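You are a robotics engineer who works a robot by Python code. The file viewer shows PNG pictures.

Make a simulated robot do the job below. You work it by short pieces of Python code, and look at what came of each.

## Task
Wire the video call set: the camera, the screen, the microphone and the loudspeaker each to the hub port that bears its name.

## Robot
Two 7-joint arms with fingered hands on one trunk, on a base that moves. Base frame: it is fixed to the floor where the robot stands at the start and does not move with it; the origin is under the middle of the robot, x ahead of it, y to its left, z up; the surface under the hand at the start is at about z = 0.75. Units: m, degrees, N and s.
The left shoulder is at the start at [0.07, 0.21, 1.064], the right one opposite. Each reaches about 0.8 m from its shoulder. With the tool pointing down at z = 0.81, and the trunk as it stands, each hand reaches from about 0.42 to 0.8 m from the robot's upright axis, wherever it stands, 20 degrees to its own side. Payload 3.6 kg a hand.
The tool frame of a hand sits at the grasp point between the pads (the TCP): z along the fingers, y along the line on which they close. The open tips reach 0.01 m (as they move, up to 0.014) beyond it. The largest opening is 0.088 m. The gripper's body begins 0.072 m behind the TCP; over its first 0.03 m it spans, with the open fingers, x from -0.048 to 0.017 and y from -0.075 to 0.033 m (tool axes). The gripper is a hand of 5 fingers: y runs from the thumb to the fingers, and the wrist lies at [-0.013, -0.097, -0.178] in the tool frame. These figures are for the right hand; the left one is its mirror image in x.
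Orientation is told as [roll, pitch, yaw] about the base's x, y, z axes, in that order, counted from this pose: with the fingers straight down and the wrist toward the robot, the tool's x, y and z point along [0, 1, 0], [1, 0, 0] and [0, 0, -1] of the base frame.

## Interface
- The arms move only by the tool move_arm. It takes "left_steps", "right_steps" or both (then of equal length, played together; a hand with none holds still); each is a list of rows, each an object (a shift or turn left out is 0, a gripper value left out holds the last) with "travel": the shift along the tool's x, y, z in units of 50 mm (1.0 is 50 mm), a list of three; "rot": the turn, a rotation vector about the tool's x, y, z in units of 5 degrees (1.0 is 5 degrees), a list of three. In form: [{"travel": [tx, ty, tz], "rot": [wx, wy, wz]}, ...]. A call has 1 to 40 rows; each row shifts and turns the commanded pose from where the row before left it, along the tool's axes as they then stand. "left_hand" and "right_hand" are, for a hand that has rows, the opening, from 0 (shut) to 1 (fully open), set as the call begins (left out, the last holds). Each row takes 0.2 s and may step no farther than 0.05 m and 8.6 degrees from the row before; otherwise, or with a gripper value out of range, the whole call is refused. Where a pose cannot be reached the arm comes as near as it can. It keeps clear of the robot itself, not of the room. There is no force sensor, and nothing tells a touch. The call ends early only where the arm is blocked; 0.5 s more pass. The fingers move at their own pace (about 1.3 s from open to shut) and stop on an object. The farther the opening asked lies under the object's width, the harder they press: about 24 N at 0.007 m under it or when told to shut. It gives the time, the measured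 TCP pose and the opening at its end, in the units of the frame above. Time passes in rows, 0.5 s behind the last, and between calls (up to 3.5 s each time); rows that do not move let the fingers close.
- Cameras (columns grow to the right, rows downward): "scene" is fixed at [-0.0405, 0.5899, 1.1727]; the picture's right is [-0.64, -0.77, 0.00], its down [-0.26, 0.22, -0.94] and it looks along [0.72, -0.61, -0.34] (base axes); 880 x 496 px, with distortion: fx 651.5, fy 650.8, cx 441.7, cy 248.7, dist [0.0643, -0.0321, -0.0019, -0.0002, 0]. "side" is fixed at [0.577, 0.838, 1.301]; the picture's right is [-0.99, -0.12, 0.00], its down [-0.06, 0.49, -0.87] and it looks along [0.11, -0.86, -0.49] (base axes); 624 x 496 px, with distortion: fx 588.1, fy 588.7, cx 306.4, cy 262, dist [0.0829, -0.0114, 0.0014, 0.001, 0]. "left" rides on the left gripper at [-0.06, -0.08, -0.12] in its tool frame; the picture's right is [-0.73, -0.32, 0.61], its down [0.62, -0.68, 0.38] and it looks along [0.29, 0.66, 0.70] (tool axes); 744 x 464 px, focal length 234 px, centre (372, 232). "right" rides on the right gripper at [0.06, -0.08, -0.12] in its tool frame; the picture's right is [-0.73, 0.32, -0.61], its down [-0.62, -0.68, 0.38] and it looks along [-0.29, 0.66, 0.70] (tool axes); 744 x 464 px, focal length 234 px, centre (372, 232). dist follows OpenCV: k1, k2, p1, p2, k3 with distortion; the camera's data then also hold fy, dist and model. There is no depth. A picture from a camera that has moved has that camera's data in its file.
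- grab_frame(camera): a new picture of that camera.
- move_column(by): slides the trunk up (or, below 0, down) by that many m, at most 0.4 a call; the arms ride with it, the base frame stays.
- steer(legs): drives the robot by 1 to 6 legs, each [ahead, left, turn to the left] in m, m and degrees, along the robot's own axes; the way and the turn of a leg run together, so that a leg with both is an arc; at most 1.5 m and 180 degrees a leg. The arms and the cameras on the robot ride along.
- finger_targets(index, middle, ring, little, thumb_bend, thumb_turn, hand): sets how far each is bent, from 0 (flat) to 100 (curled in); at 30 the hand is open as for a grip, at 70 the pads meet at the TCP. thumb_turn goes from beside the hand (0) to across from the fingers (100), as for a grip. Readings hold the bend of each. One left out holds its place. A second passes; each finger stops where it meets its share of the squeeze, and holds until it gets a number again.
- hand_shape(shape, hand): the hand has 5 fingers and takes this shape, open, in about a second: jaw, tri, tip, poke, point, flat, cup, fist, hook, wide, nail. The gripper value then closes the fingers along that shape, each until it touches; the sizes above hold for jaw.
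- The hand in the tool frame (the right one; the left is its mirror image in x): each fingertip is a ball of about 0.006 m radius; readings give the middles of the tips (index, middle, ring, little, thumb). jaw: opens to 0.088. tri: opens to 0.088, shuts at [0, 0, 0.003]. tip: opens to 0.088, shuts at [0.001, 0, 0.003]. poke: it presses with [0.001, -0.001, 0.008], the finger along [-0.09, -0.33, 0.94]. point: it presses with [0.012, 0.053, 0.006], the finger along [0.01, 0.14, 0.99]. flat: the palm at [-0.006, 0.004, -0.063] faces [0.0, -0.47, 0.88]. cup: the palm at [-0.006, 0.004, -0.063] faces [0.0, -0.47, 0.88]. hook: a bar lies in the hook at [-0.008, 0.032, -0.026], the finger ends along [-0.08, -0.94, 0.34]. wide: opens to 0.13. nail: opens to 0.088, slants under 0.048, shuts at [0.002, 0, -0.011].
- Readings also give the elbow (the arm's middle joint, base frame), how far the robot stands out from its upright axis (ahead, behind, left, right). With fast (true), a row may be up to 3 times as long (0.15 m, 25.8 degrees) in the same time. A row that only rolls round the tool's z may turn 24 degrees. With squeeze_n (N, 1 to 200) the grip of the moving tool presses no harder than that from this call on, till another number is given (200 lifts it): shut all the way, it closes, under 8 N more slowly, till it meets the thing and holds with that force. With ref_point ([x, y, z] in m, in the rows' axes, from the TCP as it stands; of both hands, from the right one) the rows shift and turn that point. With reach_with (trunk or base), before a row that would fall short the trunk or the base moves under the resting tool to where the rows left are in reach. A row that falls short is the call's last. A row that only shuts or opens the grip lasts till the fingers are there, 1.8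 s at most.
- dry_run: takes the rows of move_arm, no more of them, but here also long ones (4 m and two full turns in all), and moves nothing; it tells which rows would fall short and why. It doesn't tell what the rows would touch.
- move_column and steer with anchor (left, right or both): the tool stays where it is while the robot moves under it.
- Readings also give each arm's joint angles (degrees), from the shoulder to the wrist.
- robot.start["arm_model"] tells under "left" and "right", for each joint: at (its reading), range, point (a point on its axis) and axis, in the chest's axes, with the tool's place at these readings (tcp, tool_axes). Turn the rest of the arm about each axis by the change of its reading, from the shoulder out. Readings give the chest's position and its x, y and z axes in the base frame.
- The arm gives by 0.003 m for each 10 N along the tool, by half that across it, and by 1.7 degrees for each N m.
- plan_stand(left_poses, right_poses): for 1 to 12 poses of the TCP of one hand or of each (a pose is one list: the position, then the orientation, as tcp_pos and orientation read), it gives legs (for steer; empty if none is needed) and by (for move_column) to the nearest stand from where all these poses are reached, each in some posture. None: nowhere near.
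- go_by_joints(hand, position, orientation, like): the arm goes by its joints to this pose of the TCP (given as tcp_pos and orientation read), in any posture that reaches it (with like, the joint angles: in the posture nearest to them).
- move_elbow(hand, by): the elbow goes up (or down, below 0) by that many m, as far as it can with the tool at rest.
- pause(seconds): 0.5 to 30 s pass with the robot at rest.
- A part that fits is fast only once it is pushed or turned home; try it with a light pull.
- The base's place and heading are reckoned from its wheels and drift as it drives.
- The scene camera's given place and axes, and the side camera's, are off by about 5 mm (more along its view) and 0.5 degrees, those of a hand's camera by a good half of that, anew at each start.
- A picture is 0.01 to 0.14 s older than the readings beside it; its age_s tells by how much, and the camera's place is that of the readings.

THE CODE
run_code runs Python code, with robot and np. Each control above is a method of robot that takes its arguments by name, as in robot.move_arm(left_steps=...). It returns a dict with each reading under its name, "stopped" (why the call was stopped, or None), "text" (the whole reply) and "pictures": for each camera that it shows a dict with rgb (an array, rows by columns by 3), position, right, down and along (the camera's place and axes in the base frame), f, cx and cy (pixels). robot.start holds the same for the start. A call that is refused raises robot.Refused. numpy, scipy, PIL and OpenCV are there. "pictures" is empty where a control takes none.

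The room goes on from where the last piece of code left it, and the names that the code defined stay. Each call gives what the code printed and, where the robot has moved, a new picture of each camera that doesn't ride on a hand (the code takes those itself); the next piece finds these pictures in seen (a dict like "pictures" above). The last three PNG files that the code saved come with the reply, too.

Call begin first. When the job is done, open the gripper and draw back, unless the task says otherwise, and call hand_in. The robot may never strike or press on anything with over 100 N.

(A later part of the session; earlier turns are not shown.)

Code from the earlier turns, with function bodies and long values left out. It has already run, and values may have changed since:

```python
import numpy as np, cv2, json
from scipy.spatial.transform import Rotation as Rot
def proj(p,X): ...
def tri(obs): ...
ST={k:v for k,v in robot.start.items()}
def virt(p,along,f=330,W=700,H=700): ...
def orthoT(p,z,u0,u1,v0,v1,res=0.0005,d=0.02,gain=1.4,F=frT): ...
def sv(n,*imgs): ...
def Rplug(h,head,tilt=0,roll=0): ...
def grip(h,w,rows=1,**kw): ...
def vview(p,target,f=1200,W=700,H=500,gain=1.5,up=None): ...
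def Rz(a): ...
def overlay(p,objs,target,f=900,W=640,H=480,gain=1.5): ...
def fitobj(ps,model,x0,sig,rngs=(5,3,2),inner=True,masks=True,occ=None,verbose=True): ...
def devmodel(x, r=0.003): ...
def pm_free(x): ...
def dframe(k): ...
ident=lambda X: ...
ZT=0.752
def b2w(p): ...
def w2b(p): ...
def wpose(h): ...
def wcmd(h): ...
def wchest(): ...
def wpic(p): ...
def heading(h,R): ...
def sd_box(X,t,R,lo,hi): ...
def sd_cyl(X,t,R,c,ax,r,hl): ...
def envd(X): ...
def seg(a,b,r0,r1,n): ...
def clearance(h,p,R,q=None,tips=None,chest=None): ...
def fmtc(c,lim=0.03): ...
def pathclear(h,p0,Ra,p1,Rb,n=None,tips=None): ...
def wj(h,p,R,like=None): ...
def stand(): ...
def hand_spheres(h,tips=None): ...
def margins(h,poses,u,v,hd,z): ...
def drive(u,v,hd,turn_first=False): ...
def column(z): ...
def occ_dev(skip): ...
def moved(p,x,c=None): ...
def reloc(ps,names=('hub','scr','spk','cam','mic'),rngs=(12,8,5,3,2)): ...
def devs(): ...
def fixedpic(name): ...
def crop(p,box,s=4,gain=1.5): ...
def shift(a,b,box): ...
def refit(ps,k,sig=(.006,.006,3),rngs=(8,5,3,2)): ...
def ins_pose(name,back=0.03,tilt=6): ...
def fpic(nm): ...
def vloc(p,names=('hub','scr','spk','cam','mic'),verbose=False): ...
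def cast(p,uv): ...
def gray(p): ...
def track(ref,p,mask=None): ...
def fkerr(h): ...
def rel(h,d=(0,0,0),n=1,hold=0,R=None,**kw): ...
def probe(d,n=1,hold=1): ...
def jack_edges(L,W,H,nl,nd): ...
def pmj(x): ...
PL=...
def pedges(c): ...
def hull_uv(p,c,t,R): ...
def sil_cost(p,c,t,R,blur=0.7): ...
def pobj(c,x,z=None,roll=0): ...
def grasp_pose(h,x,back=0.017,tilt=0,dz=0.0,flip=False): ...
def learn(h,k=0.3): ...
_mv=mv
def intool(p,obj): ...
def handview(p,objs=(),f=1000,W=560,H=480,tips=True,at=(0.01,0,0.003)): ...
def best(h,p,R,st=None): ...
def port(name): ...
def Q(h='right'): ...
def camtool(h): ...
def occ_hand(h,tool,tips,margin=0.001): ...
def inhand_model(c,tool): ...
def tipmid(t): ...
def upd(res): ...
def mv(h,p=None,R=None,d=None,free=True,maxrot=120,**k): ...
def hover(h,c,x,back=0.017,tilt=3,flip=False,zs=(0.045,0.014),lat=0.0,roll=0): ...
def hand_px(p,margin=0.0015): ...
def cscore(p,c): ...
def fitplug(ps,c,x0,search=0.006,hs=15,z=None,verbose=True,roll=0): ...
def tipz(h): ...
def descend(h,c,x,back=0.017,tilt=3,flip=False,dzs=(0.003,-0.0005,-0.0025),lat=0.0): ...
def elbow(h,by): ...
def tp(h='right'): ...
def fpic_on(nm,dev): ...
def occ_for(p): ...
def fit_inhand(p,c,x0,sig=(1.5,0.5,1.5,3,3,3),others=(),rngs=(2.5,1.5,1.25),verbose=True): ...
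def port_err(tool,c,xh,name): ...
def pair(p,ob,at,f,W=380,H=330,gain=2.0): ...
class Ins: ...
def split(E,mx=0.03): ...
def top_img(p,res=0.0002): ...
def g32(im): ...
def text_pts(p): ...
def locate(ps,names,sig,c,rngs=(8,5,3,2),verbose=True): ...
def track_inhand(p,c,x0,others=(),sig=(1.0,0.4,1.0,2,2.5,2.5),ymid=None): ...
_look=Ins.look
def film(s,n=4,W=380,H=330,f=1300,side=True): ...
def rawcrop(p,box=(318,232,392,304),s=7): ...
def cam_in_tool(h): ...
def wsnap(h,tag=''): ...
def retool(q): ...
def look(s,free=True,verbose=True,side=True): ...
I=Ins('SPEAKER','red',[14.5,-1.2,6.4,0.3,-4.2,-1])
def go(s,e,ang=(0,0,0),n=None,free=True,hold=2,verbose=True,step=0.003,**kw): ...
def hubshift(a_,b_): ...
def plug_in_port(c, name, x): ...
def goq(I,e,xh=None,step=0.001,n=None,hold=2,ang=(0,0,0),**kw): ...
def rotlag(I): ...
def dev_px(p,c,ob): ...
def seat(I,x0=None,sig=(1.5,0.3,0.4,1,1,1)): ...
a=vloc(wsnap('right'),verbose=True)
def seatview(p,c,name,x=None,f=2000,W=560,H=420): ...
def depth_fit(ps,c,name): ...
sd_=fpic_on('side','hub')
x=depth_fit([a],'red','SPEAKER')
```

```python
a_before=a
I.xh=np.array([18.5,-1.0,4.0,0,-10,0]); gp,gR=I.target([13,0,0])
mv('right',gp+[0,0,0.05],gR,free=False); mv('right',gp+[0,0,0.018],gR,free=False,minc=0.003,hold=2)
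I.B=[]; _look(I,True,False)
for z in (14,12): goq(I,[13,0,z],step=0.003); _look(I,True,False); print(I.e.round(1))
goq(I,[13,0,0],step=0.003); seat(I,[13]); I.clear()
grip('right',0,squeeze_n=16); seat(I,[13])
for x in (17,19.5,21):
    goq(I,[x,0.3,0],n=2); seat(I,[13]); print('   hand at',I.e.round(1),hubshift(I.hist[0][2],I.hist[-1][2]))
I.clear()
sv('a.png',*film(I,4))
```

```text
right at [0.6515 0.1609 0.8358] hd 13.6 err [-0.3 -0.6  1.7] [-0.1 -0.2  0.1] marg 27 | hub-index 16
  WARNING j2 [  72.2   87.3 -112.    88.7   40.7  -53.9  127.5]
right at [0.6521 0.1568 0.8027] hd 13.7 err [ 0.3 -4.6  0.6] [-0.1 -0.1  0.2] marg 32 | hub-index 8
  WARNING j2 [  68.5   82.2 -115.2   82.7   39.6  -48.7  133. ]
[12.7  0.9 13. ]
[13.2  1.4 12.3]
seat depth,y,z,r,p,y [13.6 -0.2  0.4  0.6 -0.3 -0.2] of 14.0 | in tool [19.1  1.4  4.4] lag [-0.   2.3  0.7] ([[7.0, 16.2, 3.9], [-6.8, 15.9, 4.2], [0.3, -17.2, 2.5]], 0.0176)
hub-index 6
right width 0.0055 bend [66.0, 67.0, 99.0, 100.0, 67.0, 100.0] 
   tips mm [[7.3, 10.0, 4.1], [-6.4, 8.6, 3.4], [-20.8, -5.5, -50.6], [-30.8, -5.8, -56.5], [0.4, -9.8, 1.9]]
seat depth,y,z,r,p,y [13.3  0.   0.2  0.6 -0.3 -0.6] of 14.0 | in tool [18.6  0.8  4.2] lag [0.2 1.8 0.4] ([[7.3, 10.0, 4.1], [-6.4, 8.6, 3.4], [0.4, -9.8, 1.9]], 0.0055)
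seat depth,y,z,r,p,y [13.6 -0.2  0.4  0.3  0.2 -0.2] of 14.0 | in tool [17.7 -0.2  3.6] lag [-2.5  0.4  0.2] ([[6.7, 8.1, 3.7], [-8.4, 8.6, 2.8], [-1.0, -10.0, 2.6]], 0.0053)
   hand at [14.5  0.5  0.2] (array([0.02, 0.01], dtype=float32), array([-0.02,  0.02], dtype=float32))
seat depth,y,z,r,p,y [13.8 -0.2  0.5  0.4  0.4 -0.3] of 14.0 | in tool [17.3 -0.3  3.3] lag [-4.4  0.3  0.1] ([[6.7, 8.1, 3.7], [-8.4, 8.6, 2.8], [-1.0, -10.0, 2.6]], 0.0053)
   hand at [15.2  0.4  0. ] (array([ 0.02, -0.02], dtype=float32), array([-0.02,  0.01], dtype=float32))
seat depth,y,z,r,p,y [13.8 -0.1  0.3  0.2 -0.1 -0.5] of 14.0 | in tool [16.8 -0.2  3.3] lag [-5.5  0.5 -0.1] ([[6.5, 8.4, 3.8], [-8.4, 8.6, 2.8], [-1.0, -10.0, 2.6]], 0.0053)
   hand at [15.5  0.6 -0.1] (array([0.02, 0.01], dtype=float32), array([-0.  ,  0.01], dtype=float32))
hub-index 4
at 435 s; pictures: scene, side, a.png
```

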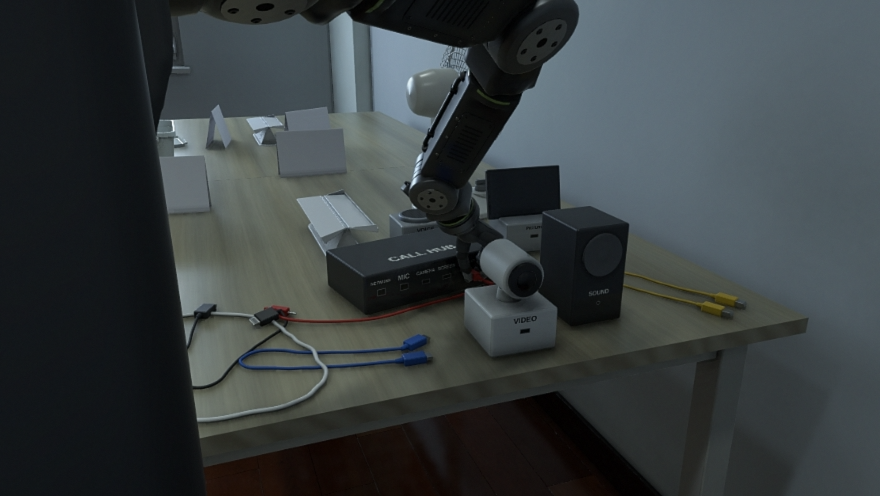

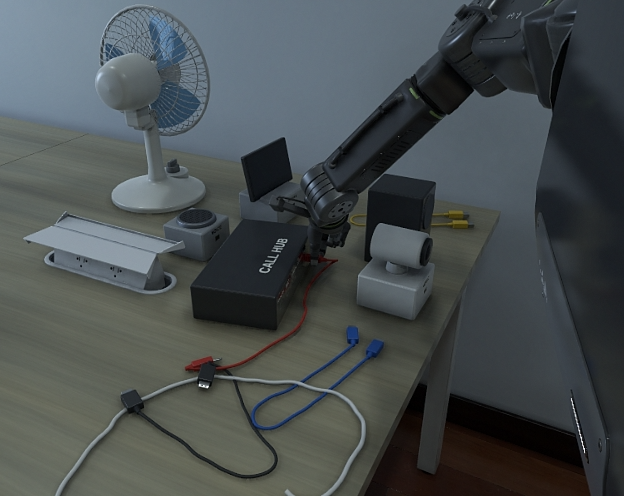

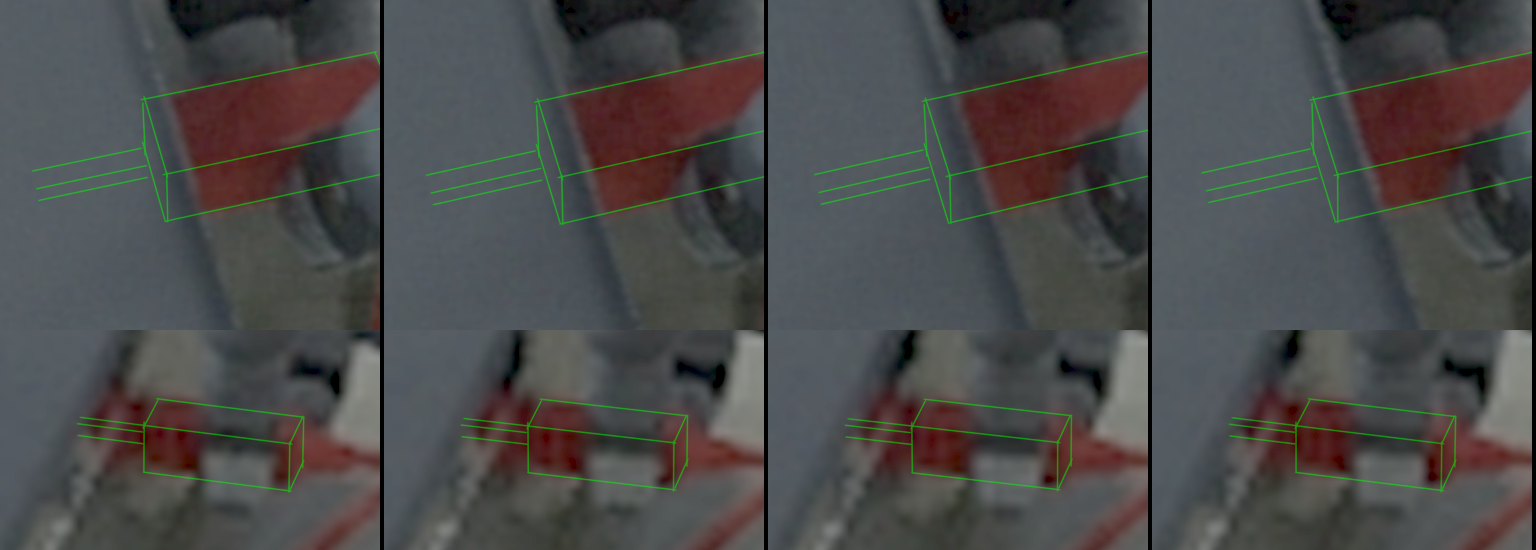

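```python
goq(I,[14.5,0,0],n=3)
grip('right',0.02)
rel('right',Rz(13.2)@[-0.002,0,0.025],n=5,hold=1)
mv('right',[0.65,0.15,0.85],Rplug('right',30,4))
mv('right',[0.685,0.12,0.845],Rplug('right',60,0),hold=3); a=vloc(wsnap('right'),verbose=True)
sd2=fpic_on('side','hub'); x=depth_fit([a],'red','SPEAKER'); depth_fit([sd2],'red','SPEAKER')
sv('a.png',seatview(a_before,'red','SPEAKER',x,1500),seatview(a,'red','SPEAKER',x,1500))
mv('right',[0.66,0.25,0.90],Rplug('right',90,0))
mv('right',[0.66,0.42,0.87],Rplug('right',130,0),hold=2); a=wsnap('right')
sv('b.png',orthoT(a,0.757,0.42,0.78,0.25,0.70,res=0.0005,d=0.05,F=ident),orthoT(fpic('side'),0.757,0.42,0.78,0.35,0.65,res=0.0005,d=0.05,F=ident))
```

```text
right width 0.021 bend [60.0, 61.0, 97.0, 98.0, 61.0, 100.0] 
   tips mm [[7.8, 16.4, 3.5], [-6.6, 16.8, 2.7], [-20.7, -5.7, -49.5], [-30.9, -7.0, -53.8], [-0.3, -17.3, 2.6]]
right at [0.6508 0.1493 0.8527] hd 30.1 err [ 0.8 -0.7  2.7] [ 0.1 -0.2  0.1] marg 34 | 
  WARNING j2 [  71.8   90.8 -109.3   87.8   42.9  -46.7  105.3]
right at [0.6853 0.1185 0.8439] hd 60.0 err [ 0.3 -1.5 -1.1] [-0.1 -0.1 -0. ] marg 37 | hub-index 18
  WARNING j2 [  69.    86.7 -109.6   70.1   64.9  -21.5   56.7]
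locate mm [0.24 1.36 0.78] deg [ 0.01 -0.09  0.02] n 216 med 0.26 text [ 0.02  0.    0.01 -0.03 -0.01  0.07 -0.04  0.08 -0.03 -0.02]
fit [13.4359  0.0116  0.1918  4.5097  0.3617 -0.7369] n 36 med 0.22
fit [12.6734 -0.1246  0.2056  0.3589  0.6117  0.5515] n 17 med 0.13
right at [0.6596 0.2505 0.9002] hd 90.0 err [-0.4  0.5  0.2] [-0.3 -0.1 -0. ] marg 44 | 
  WARNING j2 [  70.4   98.5 -100.2  100.1   63.9  -26.3   34.5]
right at [0.6613 0.42   0.8702] hd 130.2 err [ 1.3 -0.   0.2] [-0.2 -0.2  0.2] marg 40 | 
  WARNING j2 [ 65.9  84.6 -96.8 104.4  82.7 -23.8  -5.7]
at 448 s; pictures: scene, side, a.png, b.png
```

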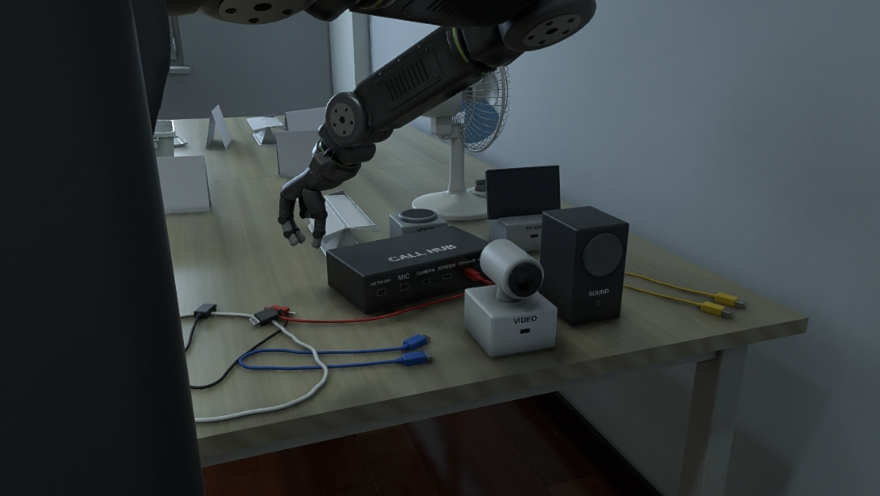

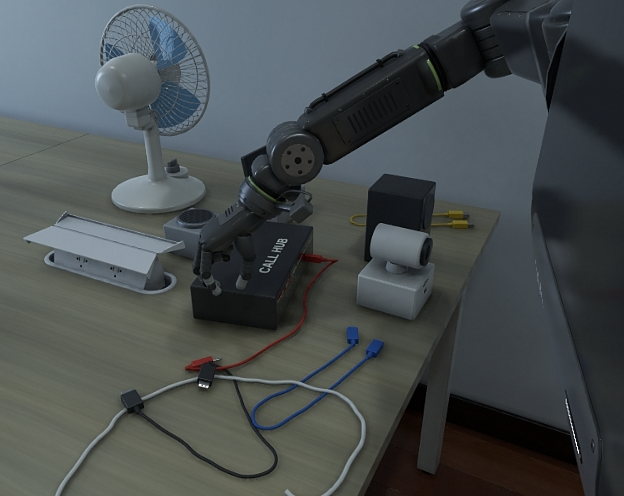

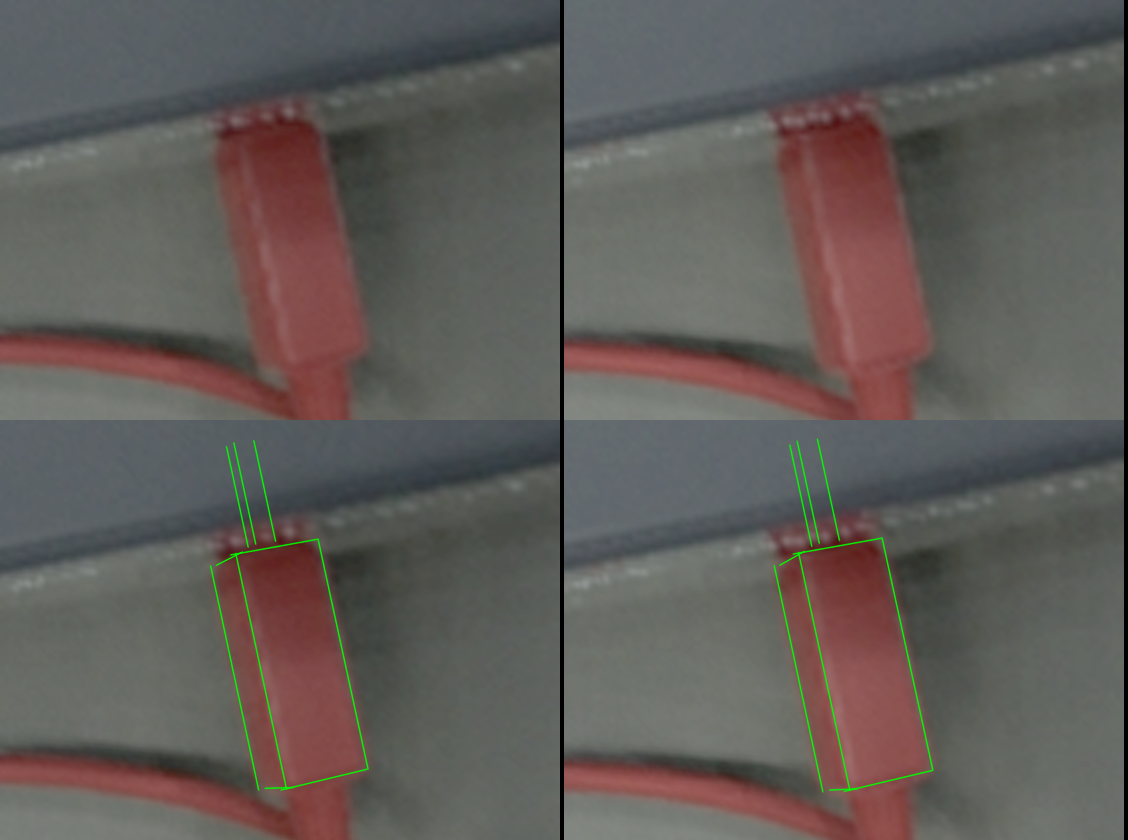

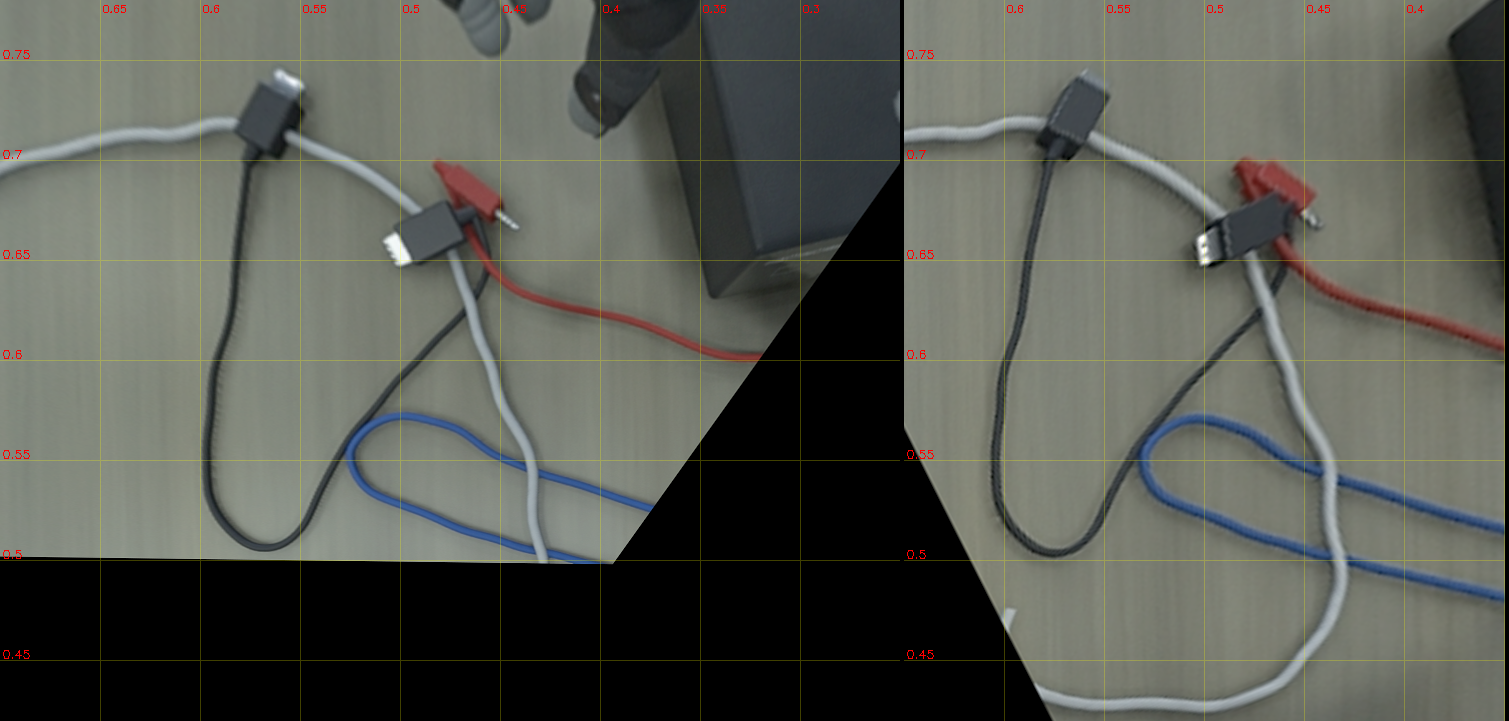

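```python
def mv(h,p=None,R=None,d=None,free=True,maxrot=120,**k):
    p0,Ra=wcmd(h); p1=(p0 if p is None else np.array(p,float))+(0 if d is None else np.array(d)); Rb=Ra if R is None else R
    low=(np.array(ST[h+'_fingertips'])@Rb.T+p1)[:,2].min()-0.006-ZT
    assert low>-0.0055, 'fingertips would go %.1f mm into the table'%(-low*1000)
    assert np.degrees(Rot.from_matrix(Ra.T@Rb).magnitude())<maxrot,'turn too large'
    if k.get('ignore'): assert np.linalg.norm(p1-p0)<0.13 and np.degrees(Rot.from_matrix(Ra.T@Rb).magnitude())<45,'long move with a check off'
    r=_mv(h,p1,Rb,None,**k)
    if free: learn(h)
    if Q(h)[1]>102 or Q(h)[0]<-20: print('  WARNING shoulder',Q(h))
    return r
mv('right',[0.675,0.44,0.80],Rplug('right',115,10),hold=2); a=wsnap('right')
mv('right',[0.70,0.50,0.80],Rplug('right',180,20),hold=2); b=wsnap('right')
tg=[0.665,0.47,0.757]
sv('a.png',vview(a,tg,1200,750,650,1.8)['rgb'],vview(b,tg,1200,750,650,1.8)['rgb'])
```

```text
right at [0.6745 0.4401 0.8021] hd 115.1 err [-0.5  0.1  2.1] [0.1 0.2 0.1] marg 49 | 
right at [0.7009 0.4989 0.7996] hd -179.7 err [ 0.9 -1.1 -0.4] [ 0.3 -0.1  0.2] marg 0 |
at 453 s; pictures: scene, side, a.png
```

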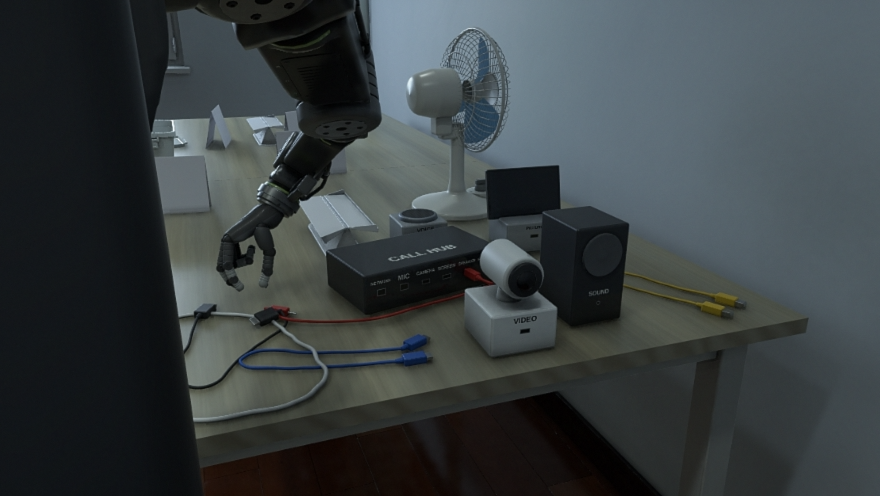

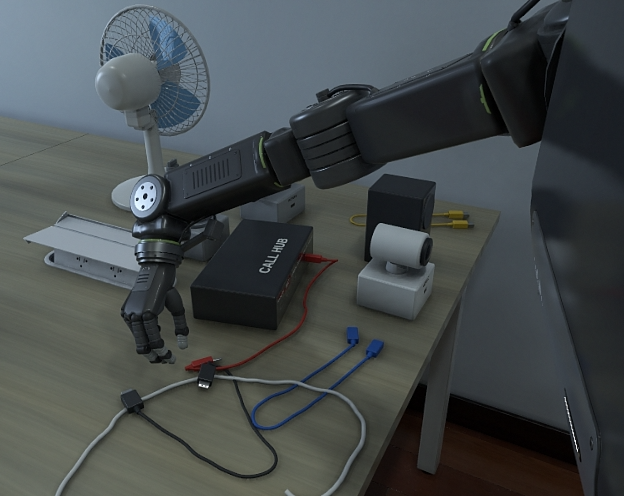

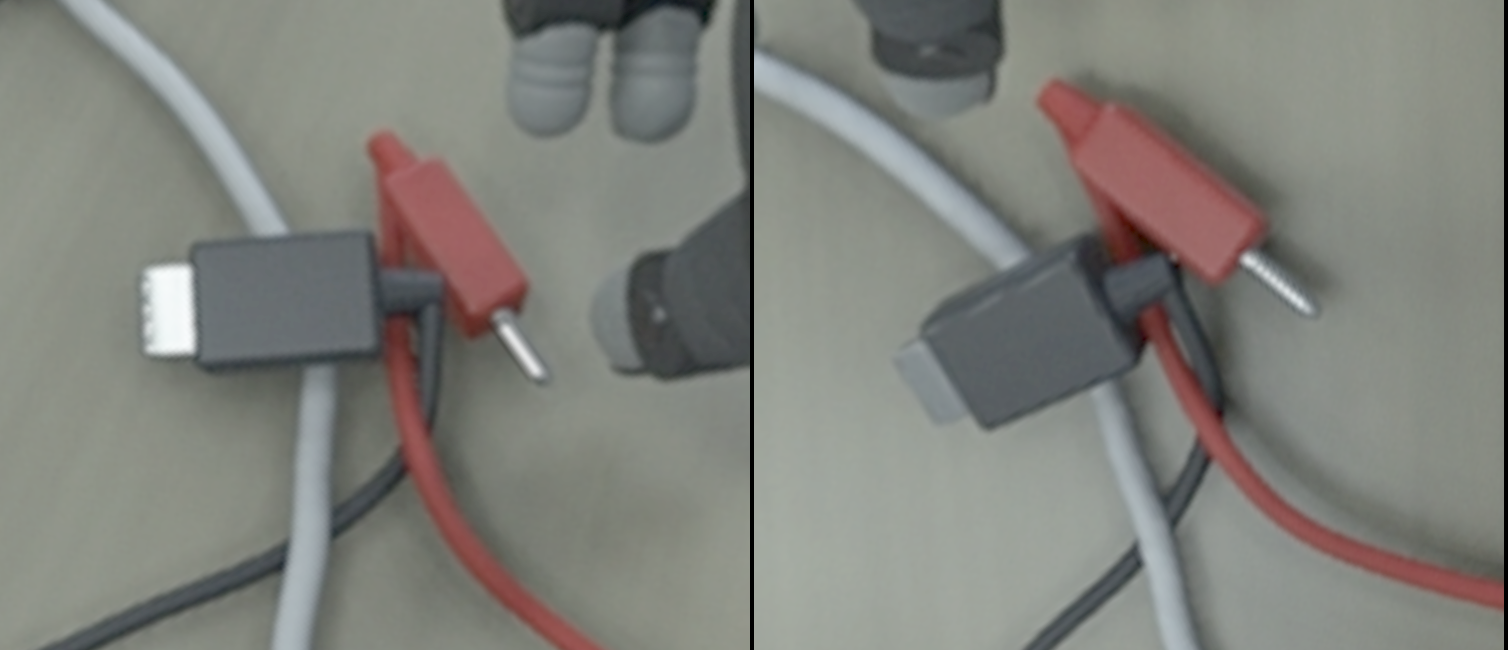

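```python
k1=fitplug([a,b],'black',[0.655,0.497,115])
for p in (a,b):
    x=fitobj([p],pm_free,[k1[0],k1[1],0.757,k1[2],.029,.0195,.010,.009,.014,.0045],[.002,.002,1e-5,3,.002,.002,.001,.002,.001,1e-5],rngs=(3,2,1.5),masks=False)
def pm6(c):
    E=pedges(c); return lambda x:(E,np.array(x[:3]),Rot.from_euler('xyz',x[3:],degrees=True).as_matrix())
x6=fitobj([a,b],pm6('black'),[k1[0],k1[1],0.757,0,0,k1[2]],[.002,.002,.002,8,8,3],rngs=(3,2,1.5),masks=False)
sv('a.png',overlay(a,[pm6('black')(x6)],tg,1500,700,500),overlay(b,[pm6('black')(x6)],tg,1500,700,500))
```

```text
black sil [0.6588 0.4872] 119.7 edge [  0.6584   0.4878 121.8862]
fit [  0.6607   0.4898   0.757  118.4458   0.0286   0.0217   0.0077   0.0093   0.0155   0.0045] n 40 med 0.3
fit [  0.6586   0.4893   0.757  120.0746   0.0298   0.0189   0.0089   0.0102   0.0164   0.0045] n 52 med 0.37
fit [  0.6588   0.4892   0.7593 -10.744   -5.3081 122.4293] n 77 med 0.3
at 453 s; pictures: a.png
```

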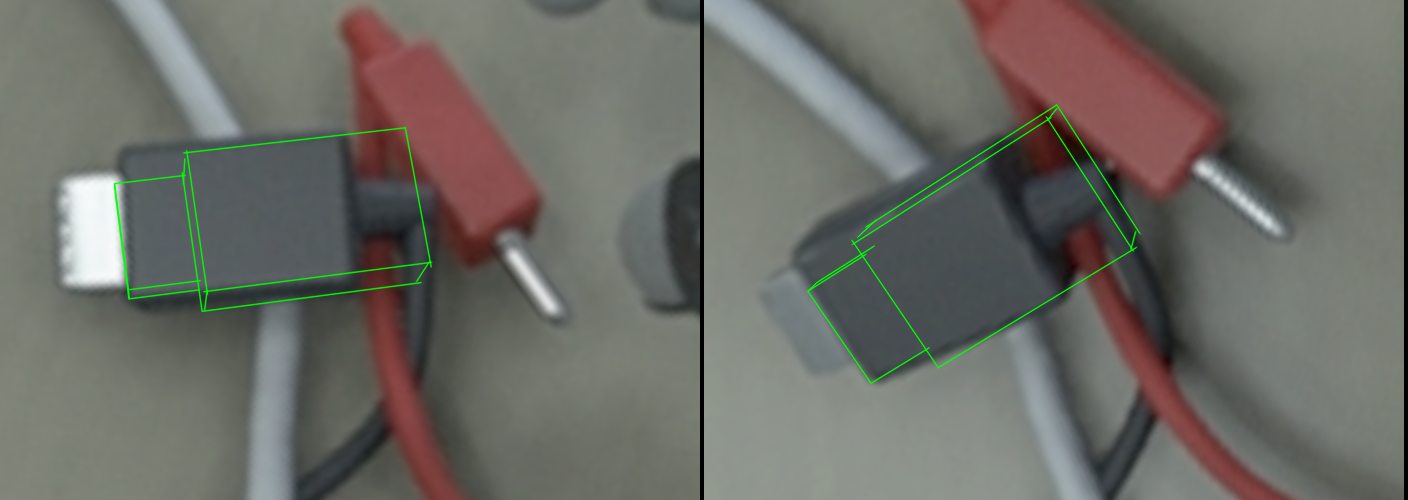

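```python
va,vb=virt(a,np.array(tg)-a['position'],1200,750,650),virt(b,np.array(tg)-b['position'],1200,750,650)
Cn=[tri([(va,u1),(vb,u2)]) for u1,u2 in (((193,244),(169,337)),((199,360),(235,428)),((371,234),(324,268)),((378,349),(381,361)))]
for c_ in Cn: print(c_)
def _cscore(p,c):
    k='cs'+c
    if k not in p:
        a=p['rgb'].astype(float);s=a.sum(2)+12;r,g,b=a[...,0]/s,a[...,1]/s,a[...,2]/s
        if c=='red': v=(r-g-0.04)/0.16
        elif c=='blue': v=(b-r-0.06)/0.16
        elif c=='yellow': v=(r-b-0.10)/0.14
        else:
            l=a.mean(2);bg=cv2.medianBlur(l.astype(np.uint8),81).astype(float);v=np.clip((0.8-l/(bg+1))/0.25,0,1)*(abs(r-g)<0.05)*(b-r<0.12)*(r-b<0.04)
        p[k]=np.clip(v,0,1)
    return p[k]
for p in (a,b):
    for k in ('csblack','csoblack'): p.pop(k,None)
x6=fitobj([a,b],pm6('black'),[0.655,0.497,0.759,0,5,113],[.002,.002,.002,8,8,3],rngs=(3,2,1.5),masks=False)
sv('a.png',overlay(a,[pm6('black')(x6)],tg,1500,700,500),overlay(b,[pm6('black')(x6)],tg,1500,700,500))
```

```text
(array([0.6632, 0.5   , 0.7664]), array([ 0.3,  0.2, -0.3, -0.1]))
(array([0.6481, 0.4927, 0.7591]), array([ 1. ,  0.8, -1.3, -0.2]))
(array([0.6744, 0.4744, 0.768 ]), array([ 0.2,  0.2, -0.3, -0.1]))
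(array([0.66  , 0.4678, 0.7602]), array([-1.8, -1.3,  2.1,  0.4]))
fit [  0.6567   0.4973   0.7584 -13.9535   6.1923 113.8786] n 104 med 0.39
at 453 s; pictures: a.png
```

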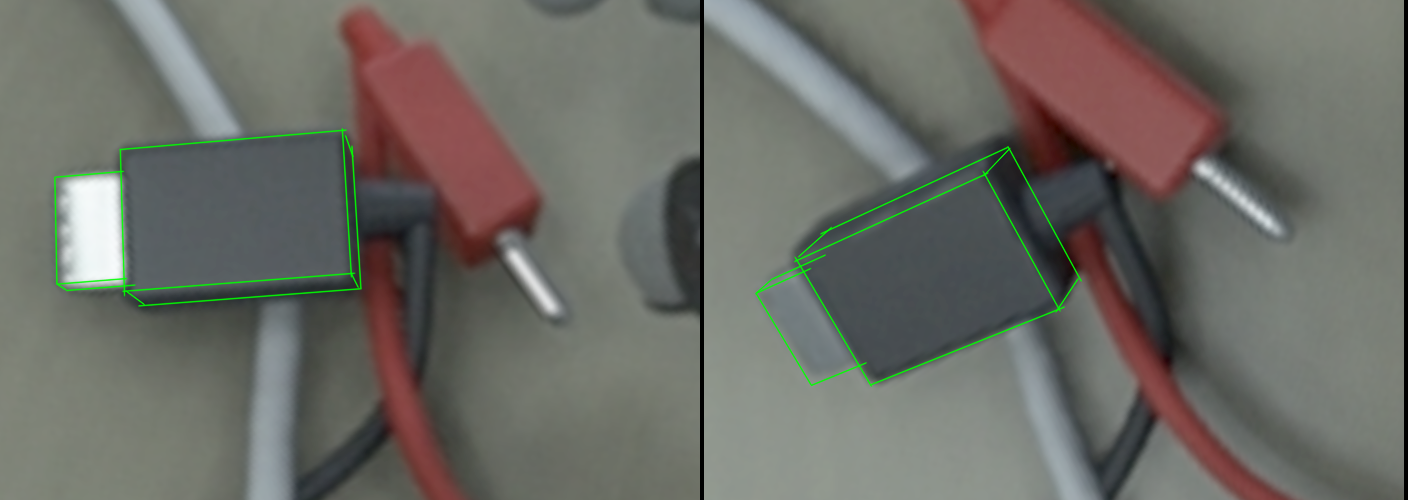

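```python
PL['black'].update(W=0.019,nl=0.009)
grip('right',0.030)
def rolled_grasp(x,back,tilt,roll):
    gR=Rplug('right',x[2],tilt,roll); gp=np.array([x[0],x[1],0])-Rz(x[2])@[back,0,0]-gR[:,2]*0.003
    gp[2]=0; gp[2]=ZT+0.0078-(np.array(ST['right_fingertips'])[[0,1,4]]@gR.T)[:,2].min(); return gp,gR
k1=np.array([0.6565,0.4973,114]); gp,gR=rolled_grasp(k1,0.0145,0,-10); print(gp)
mv('right',gp+[0,0,0.035],gR); mv('right',gp+[0,0,0.012],gR,hold=2)
mv('right',gp,gR,ignore=('table',),step=0.004,hold=2,free=False); print(tipz('right')); c=wsnap('right')
grip('right',0,squeeze_n=9); d=wsnap('right')
sv('a.png',handview(c,W=500),handview(d,W=500))
```

```text
right width 0.0297 bend [56.0, 56.0, 95.0, 96.0, 57.0, 100.0] 
   tips mm [[7.1, 21.2, 2.3], [-6.5, 20.7, 2.9], [-21.0, -6.0, -47.3], [-30.2, -7.3, -52.1], [0.3, -21.9, 1.9]]
[0.6619 0.4838 0.7655]
right at [0.6605 0.4844 0.8012] hd 113.8 err [-1.4  0.5  0.7] [ 0.  -0.  -0.2] marg 38 | 
right at [0.6623 0.4844 0.7776] hd 114.0 err [0.4 0.5 0.1] [ 0.   0.1 -0. ] marg 42 | table-thumb 14
right at [0.6621 0.4841 0.765 ] hd 114.0 err [ 0.2  0.2 -0.5] [ 0.   0.1 -0. ] marg 44 | table-thumb 1
[14.3914 13.6909  7.3636]
right width 0.0187 bend [63.0, 63.0, 97.0, 98.0, 61.0, 100.0] 
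   tips mm [[8.2, 13.1, 3.2], [-6.7, 14.0, 3.9], [-21.5, -6.3, -49.5], [-30.2, -6.7, -54.2], [0.3, -15.1, 2.5]]
at 462 s; pictures: scene, side, a.png
```

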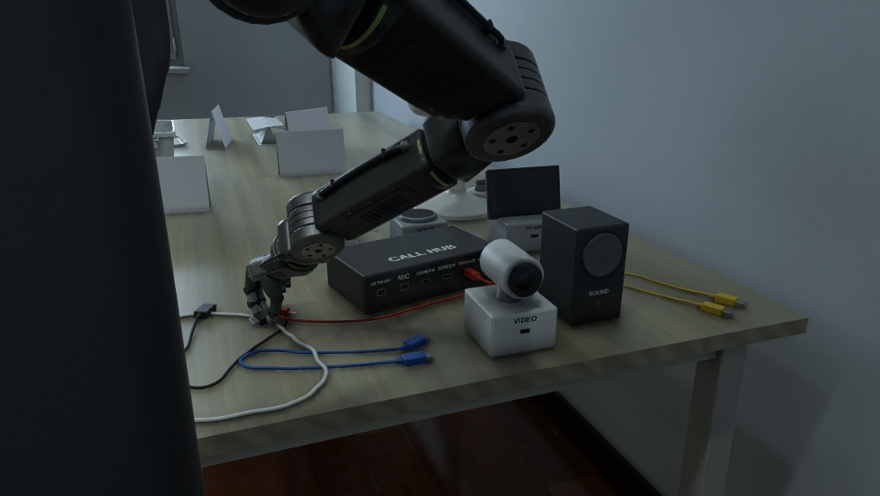

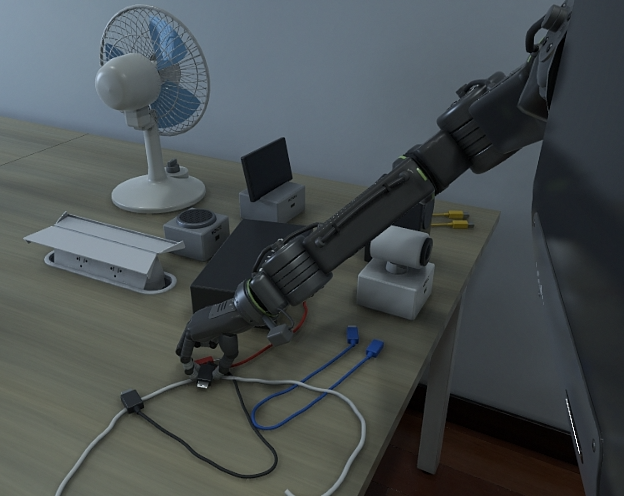

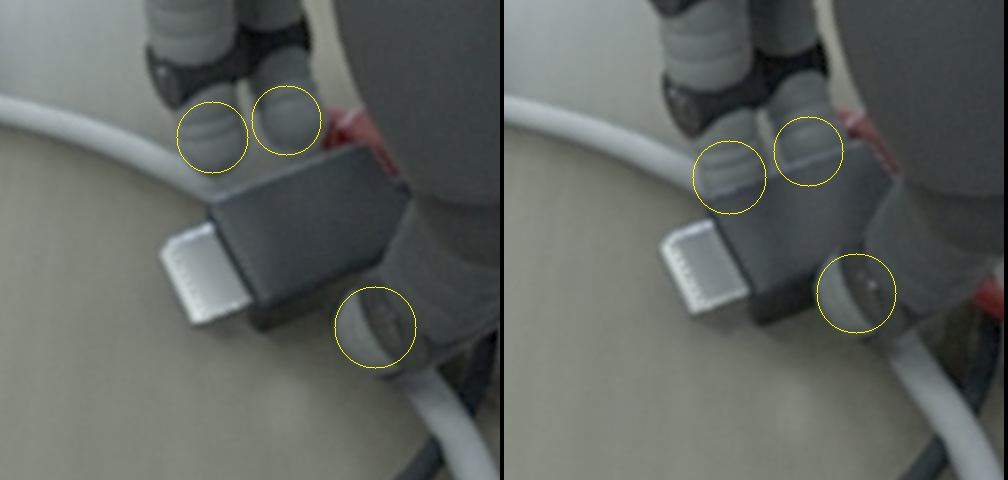

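```python
mv('right',d=[0,0,0.022],ignore=('table',),step=0.008,hold=2,free=False); e=wsnap('right'); print(tp())
mv('right',[0.66,0.43,0.79],Rplug('right',90,2),step=0.01,rstep=4,hold=2); f=wsnap('right'); print(tp())
sv('a.png',handview(e,W=500,tips=False),handview(f,W=500,tips=False),vview(f,[0.67,0.46,0.76],600,500,480,1.8)['rgb'])
```

```text
right at [0.6621 0.4838 0.7887] hd 114.0 err [ 0.2 -0.1  1.2] [ 0.   0.1 -0. ] marg 40 | 
([[7.5, 14.0, 3.1], [-7.8, 13.9, 2.6], [0.1, -16.3, 1.5]], 0.0173)
right at [0.6604 0.4295 0.7916] hd 90.3 err [ 0.4 -0.5  1.6] [ 0.1 -0.1  0.3] marg 39 | 
([[6.8, 13.5, 2.8], [-7.8, 13.9, 2.6], [-0.5, -14.3, 1.2]], 0.0173)
at 466 s; pictures: scene, side, a.png
```

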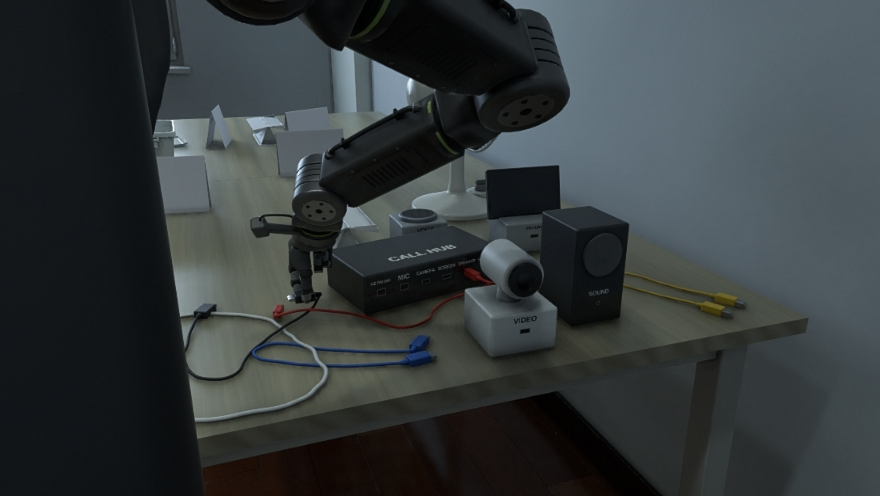

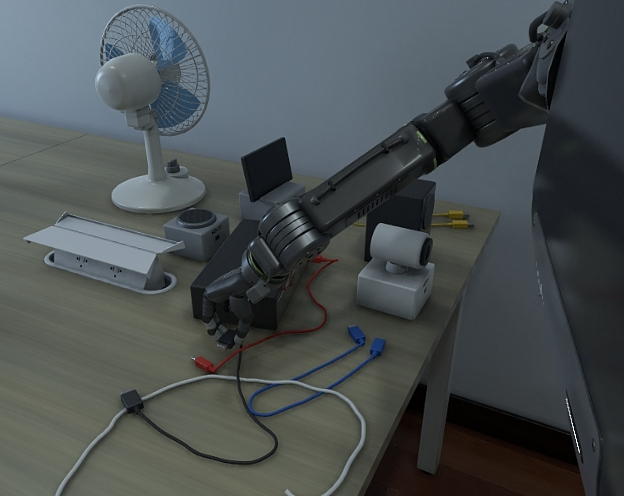

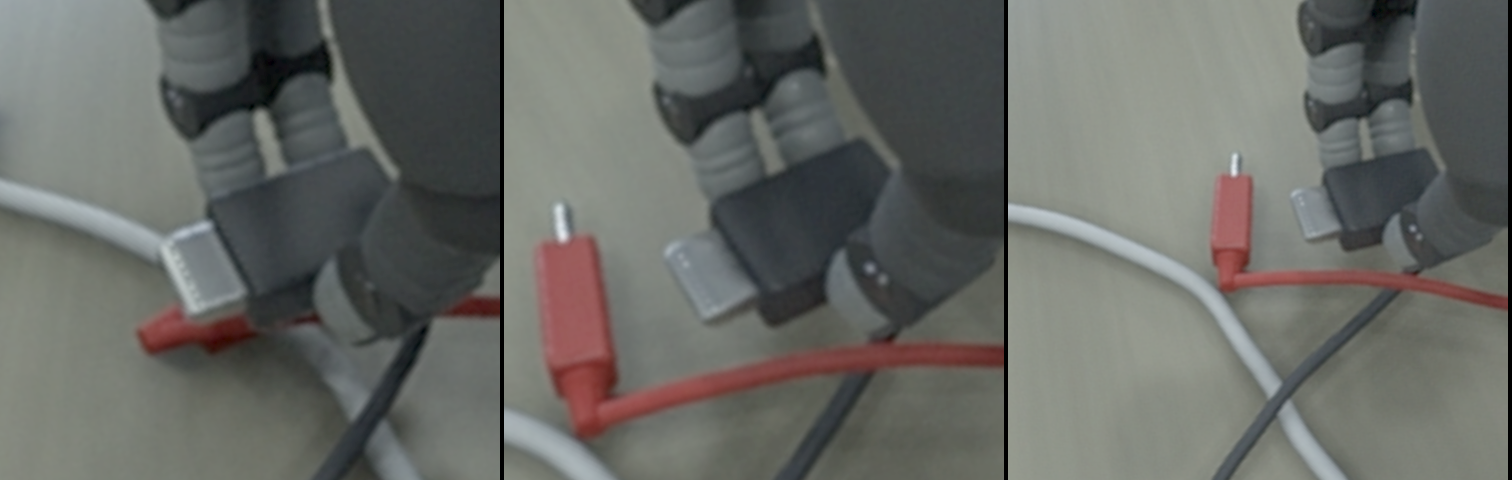

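```python
f=vloc(f,verbose=True); S1=fpic_on('scene','hub'); S2_=fpic_on('side','hub')
for oth in ((),(S1,S2_)):
    xh=fit_inhand(f,'black',[11.5,-1.2,5,-5,0,0],sig=(2,0.4,2,6,5,1.5),others=oth,rngs=(3,2,1.5,1.25))
ob=inhand_model('black',f['tool'])(xh)
sv('a.png',pair(f,ob,ob[1]-ob[2]@[.005,0,0],1700,600,400),pair(S2_,ob,ob[1],7000,450,400),pair(S1,ob,ob[1],7000,450,400))
```

```text
locate mm [0.02 0.4  0.09] deg [-0.    0.02 -0.02] n 32 med 0.28 text []
in hand [13.32 -1.49  4.87 -6.66 -7.67  1.6 ] tip mid y -0.3
in hand [13.1  -1.29  5.07 -8.06 -4.19 -0.2 ] tip mid y -0.3
at 466 s; pictures: a.png
```

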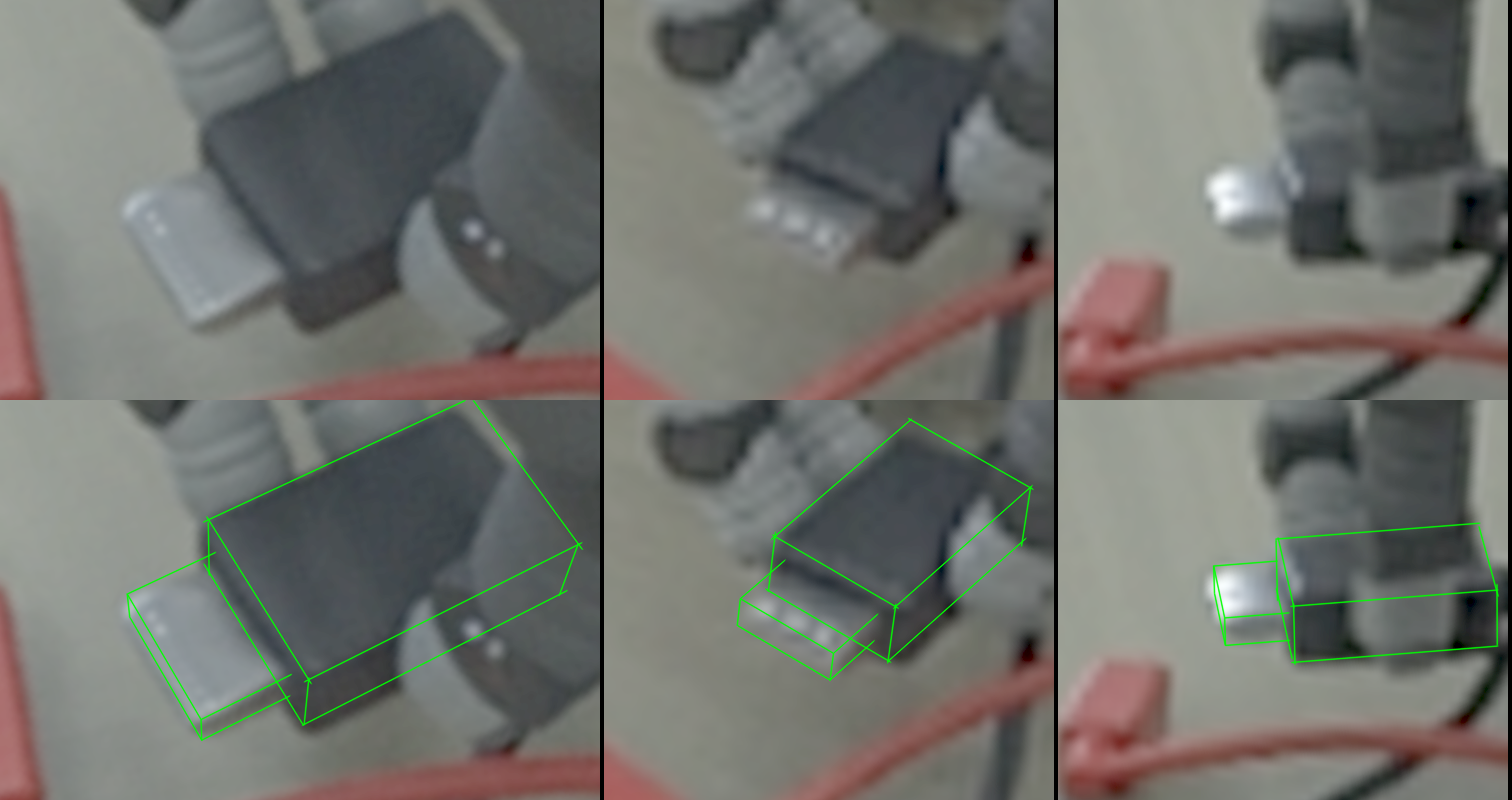

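```python
def plug_tool(I,e): return I.target(e)
I=Ins('SCREEN','black',[13.1,-1.3,5.2,-7.5,-4.5,0])
mv('right',[0.615,0.385,0.80],Rplug('right',70,2),step=0.012,rstep=4)
mv('right',[0.605,0.29,0.81],Rplug('right',35,3),step=0.012,rstep=4)
gp,gR=I.target([-14,0,0])
mv('right',gp+[0,0,0.018],gR,step=0.012,rstep=4); print(tp())
mv('right',gp,gR,step=0.008,hold=2)
I.look()
for x in (-11,-9): I.go([x,0,0])
sv('a.png',*film(I,3,W=500,H=400,f=1500))
```

```text
CLEARANCE hub-little 3
Traceback (most recent call last):
  File "code91", line 4, in <module>
    mv('right',[0.615,0.385,0.80],Rplug('right',70,2),step=0.012,rstep=4)
    ~~^^^^^^^^^^^^^^^^^^^^^^^^^^^^^^^^^^^^^^^^^^^^^^^^^^^^^^^^^^^^^^^^^^^
  File "code85", line 8, in mv
    r=_mv(h,p1,Rb,None,**k)
  File "code23", line 82, in mv
    if bad: print('CLEARANCE',fmtc(c)); raise RuntimeError('clearance')
                                        ^^^^^^^^^^^^^^^^^^^^^^^^^^^^^^^
RuntimeError: clearance
at 466 s; pictures: none, as the robot has not moved
```

```python
mv('right',[0.635,0.42,0.812],Rplug('right',80,2),step=0.012,rstep=4)
mv('right',[0.60,0.31,0.815],Rplug('right',40,3),step=0.012,rstep=4)
gp,gR=I.target([-14,0,0])
mv('right',gp+[0,0,0.018],gR,step=0.012,rstep=4); print(tp())
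mv('right',gp,gR,step=0.008,hold=2)
I.look()
for x in (-11,-9): I.go([x,0,0])
sv('a.png',*film(I,3,W=500,H=400,f=1500))
```

```text
right at [0.6341 0.4206 0.8113] hd 80.1 err [-0.9  0.6 -0.7] [ 0.1 -0.1  0.1] marg 29 | 
CLEARANCE hub-index -4
Traceback (most recent call last):
  File "code92", line 3, in <module>
    mv('right',[0.60,0.31,0.815],Rplug('right',40,3),step=0.012,rstep=4)
    ~~^^^^^^^^^^^^^^^^^^^^^^^^^^^^^^^^^^^^^^^^^^^^^^^^^^^^^^^^^^^^^^^^^^
  File "code85", line 8, in mv
    r=_mv(h,p1,Rb,None,**k)
  File "code23", line 82, in mv
    if bad: print('CLEARANCE',fmtc(c)); raise RuntimeError('clearance')
                                        ^^^^^^^^^^^^^^^^^^^^^^^^^^^^^^^
RuntimeError: clearance
at 467 s; pictures: scene, side
```

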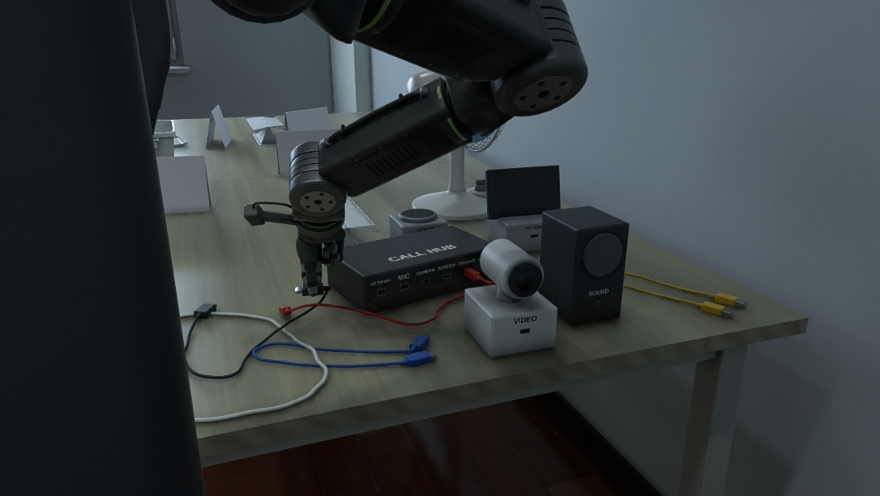

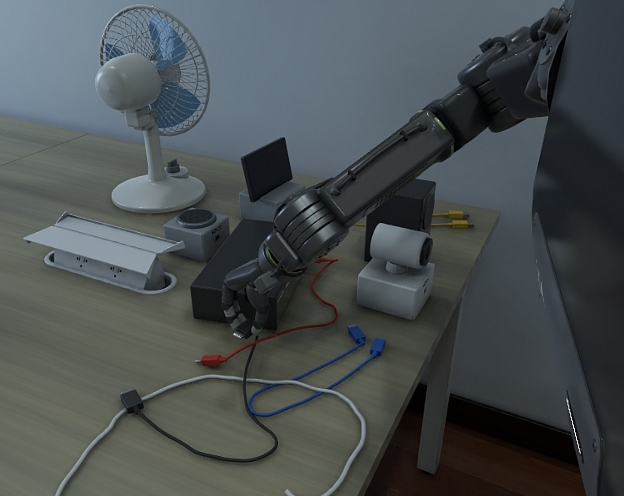

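```python
mv('right',[0.635,0.41,0.835],Rplug('right',75,2),step=0.012,rstep=4)
mv('right',[0.625,0.29,0.835],Rplug('right',35,3),step=0.012,rstep=4)
gp,gR=I.target([-14,0,0])
mv('right',gp+[0,0,0.04],gR,step=0.012,rstep=4); print(tp())
mv('right',gp,gR,step=0.008,hold=2)
I.look()
for x in (-11,-9): I.go([x,0,0])
sv('a.png',*film(I,3,W=500,H=400,f=1500))
```

```text
right at [0.6361 0.4095 0.8325] hd 75.0 err [ 1.1 -0.5 -2.5] [ 0.1 -0.  -0. ] marg 25 | 
right at [0.6232 0.2915 0.8323] hd 35.0 err [-1.8  1.5 -2.7] [-0.3  0.1 -0. ] marg 14 | hub-index 9
right at [0.6271 0.1949 0.8285] hd 12.9 err [-0.3 -0.9 -0.2] [ 0.1 -0.1  0.2] marg 22 | 
([[6.8, 13.5, 2.8], [-6.9, 13.6, 2.7], [-0.2, -16.9, 2.0]], 0.0175)
right at [0.6259 0.1972 0.7901] hd 12.9 err [-1.5  1.4  1.4] [ 0.  -0.   0.2] marg 24 | 
tip [-13.5   3.1   2.7] ang [0.1 1.  0. ] lag [0. 0. 0.] inhand [13.6 -2.5  4.  -7.4 -5.4  0.2] shift [ 0.5 -1.2 -0.9] tips [[6.8, 13.5, 2.8], [-6.9, 13.6, 2.7], [-0.2, -16.9, 2.0]]
tip [-9.9 -0.5  0.2] ang [ 0.   0.5 -0.1] lag [ 0.1 -0.3  0. ] inhand [14.4 -2.6  3.9 -7.4 -6.1  0.4] shift [ 0.8 -0.2 -0.7] tips [[6.8, 13.5, 2.8], [-6.9, 13.6, 2.7], [-0.2, -16.9, 2.0]]
tip [-9.1 -0.9 -0.8] ang [ 0.1  0.3 -0.1] lag [-0.3 -0.6 -0.5] inhand [14.3 -2.6  3.9 -7.3 -5.9  0.4] shift [ 0.3 -0.  -0.2] tips [[6.8, 13.5, 2.8], [-6.9, 13.6, 2.7], [-0.2, -16.9, 2.0]]
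at 476 s; pictures: scene, side, a.png
```

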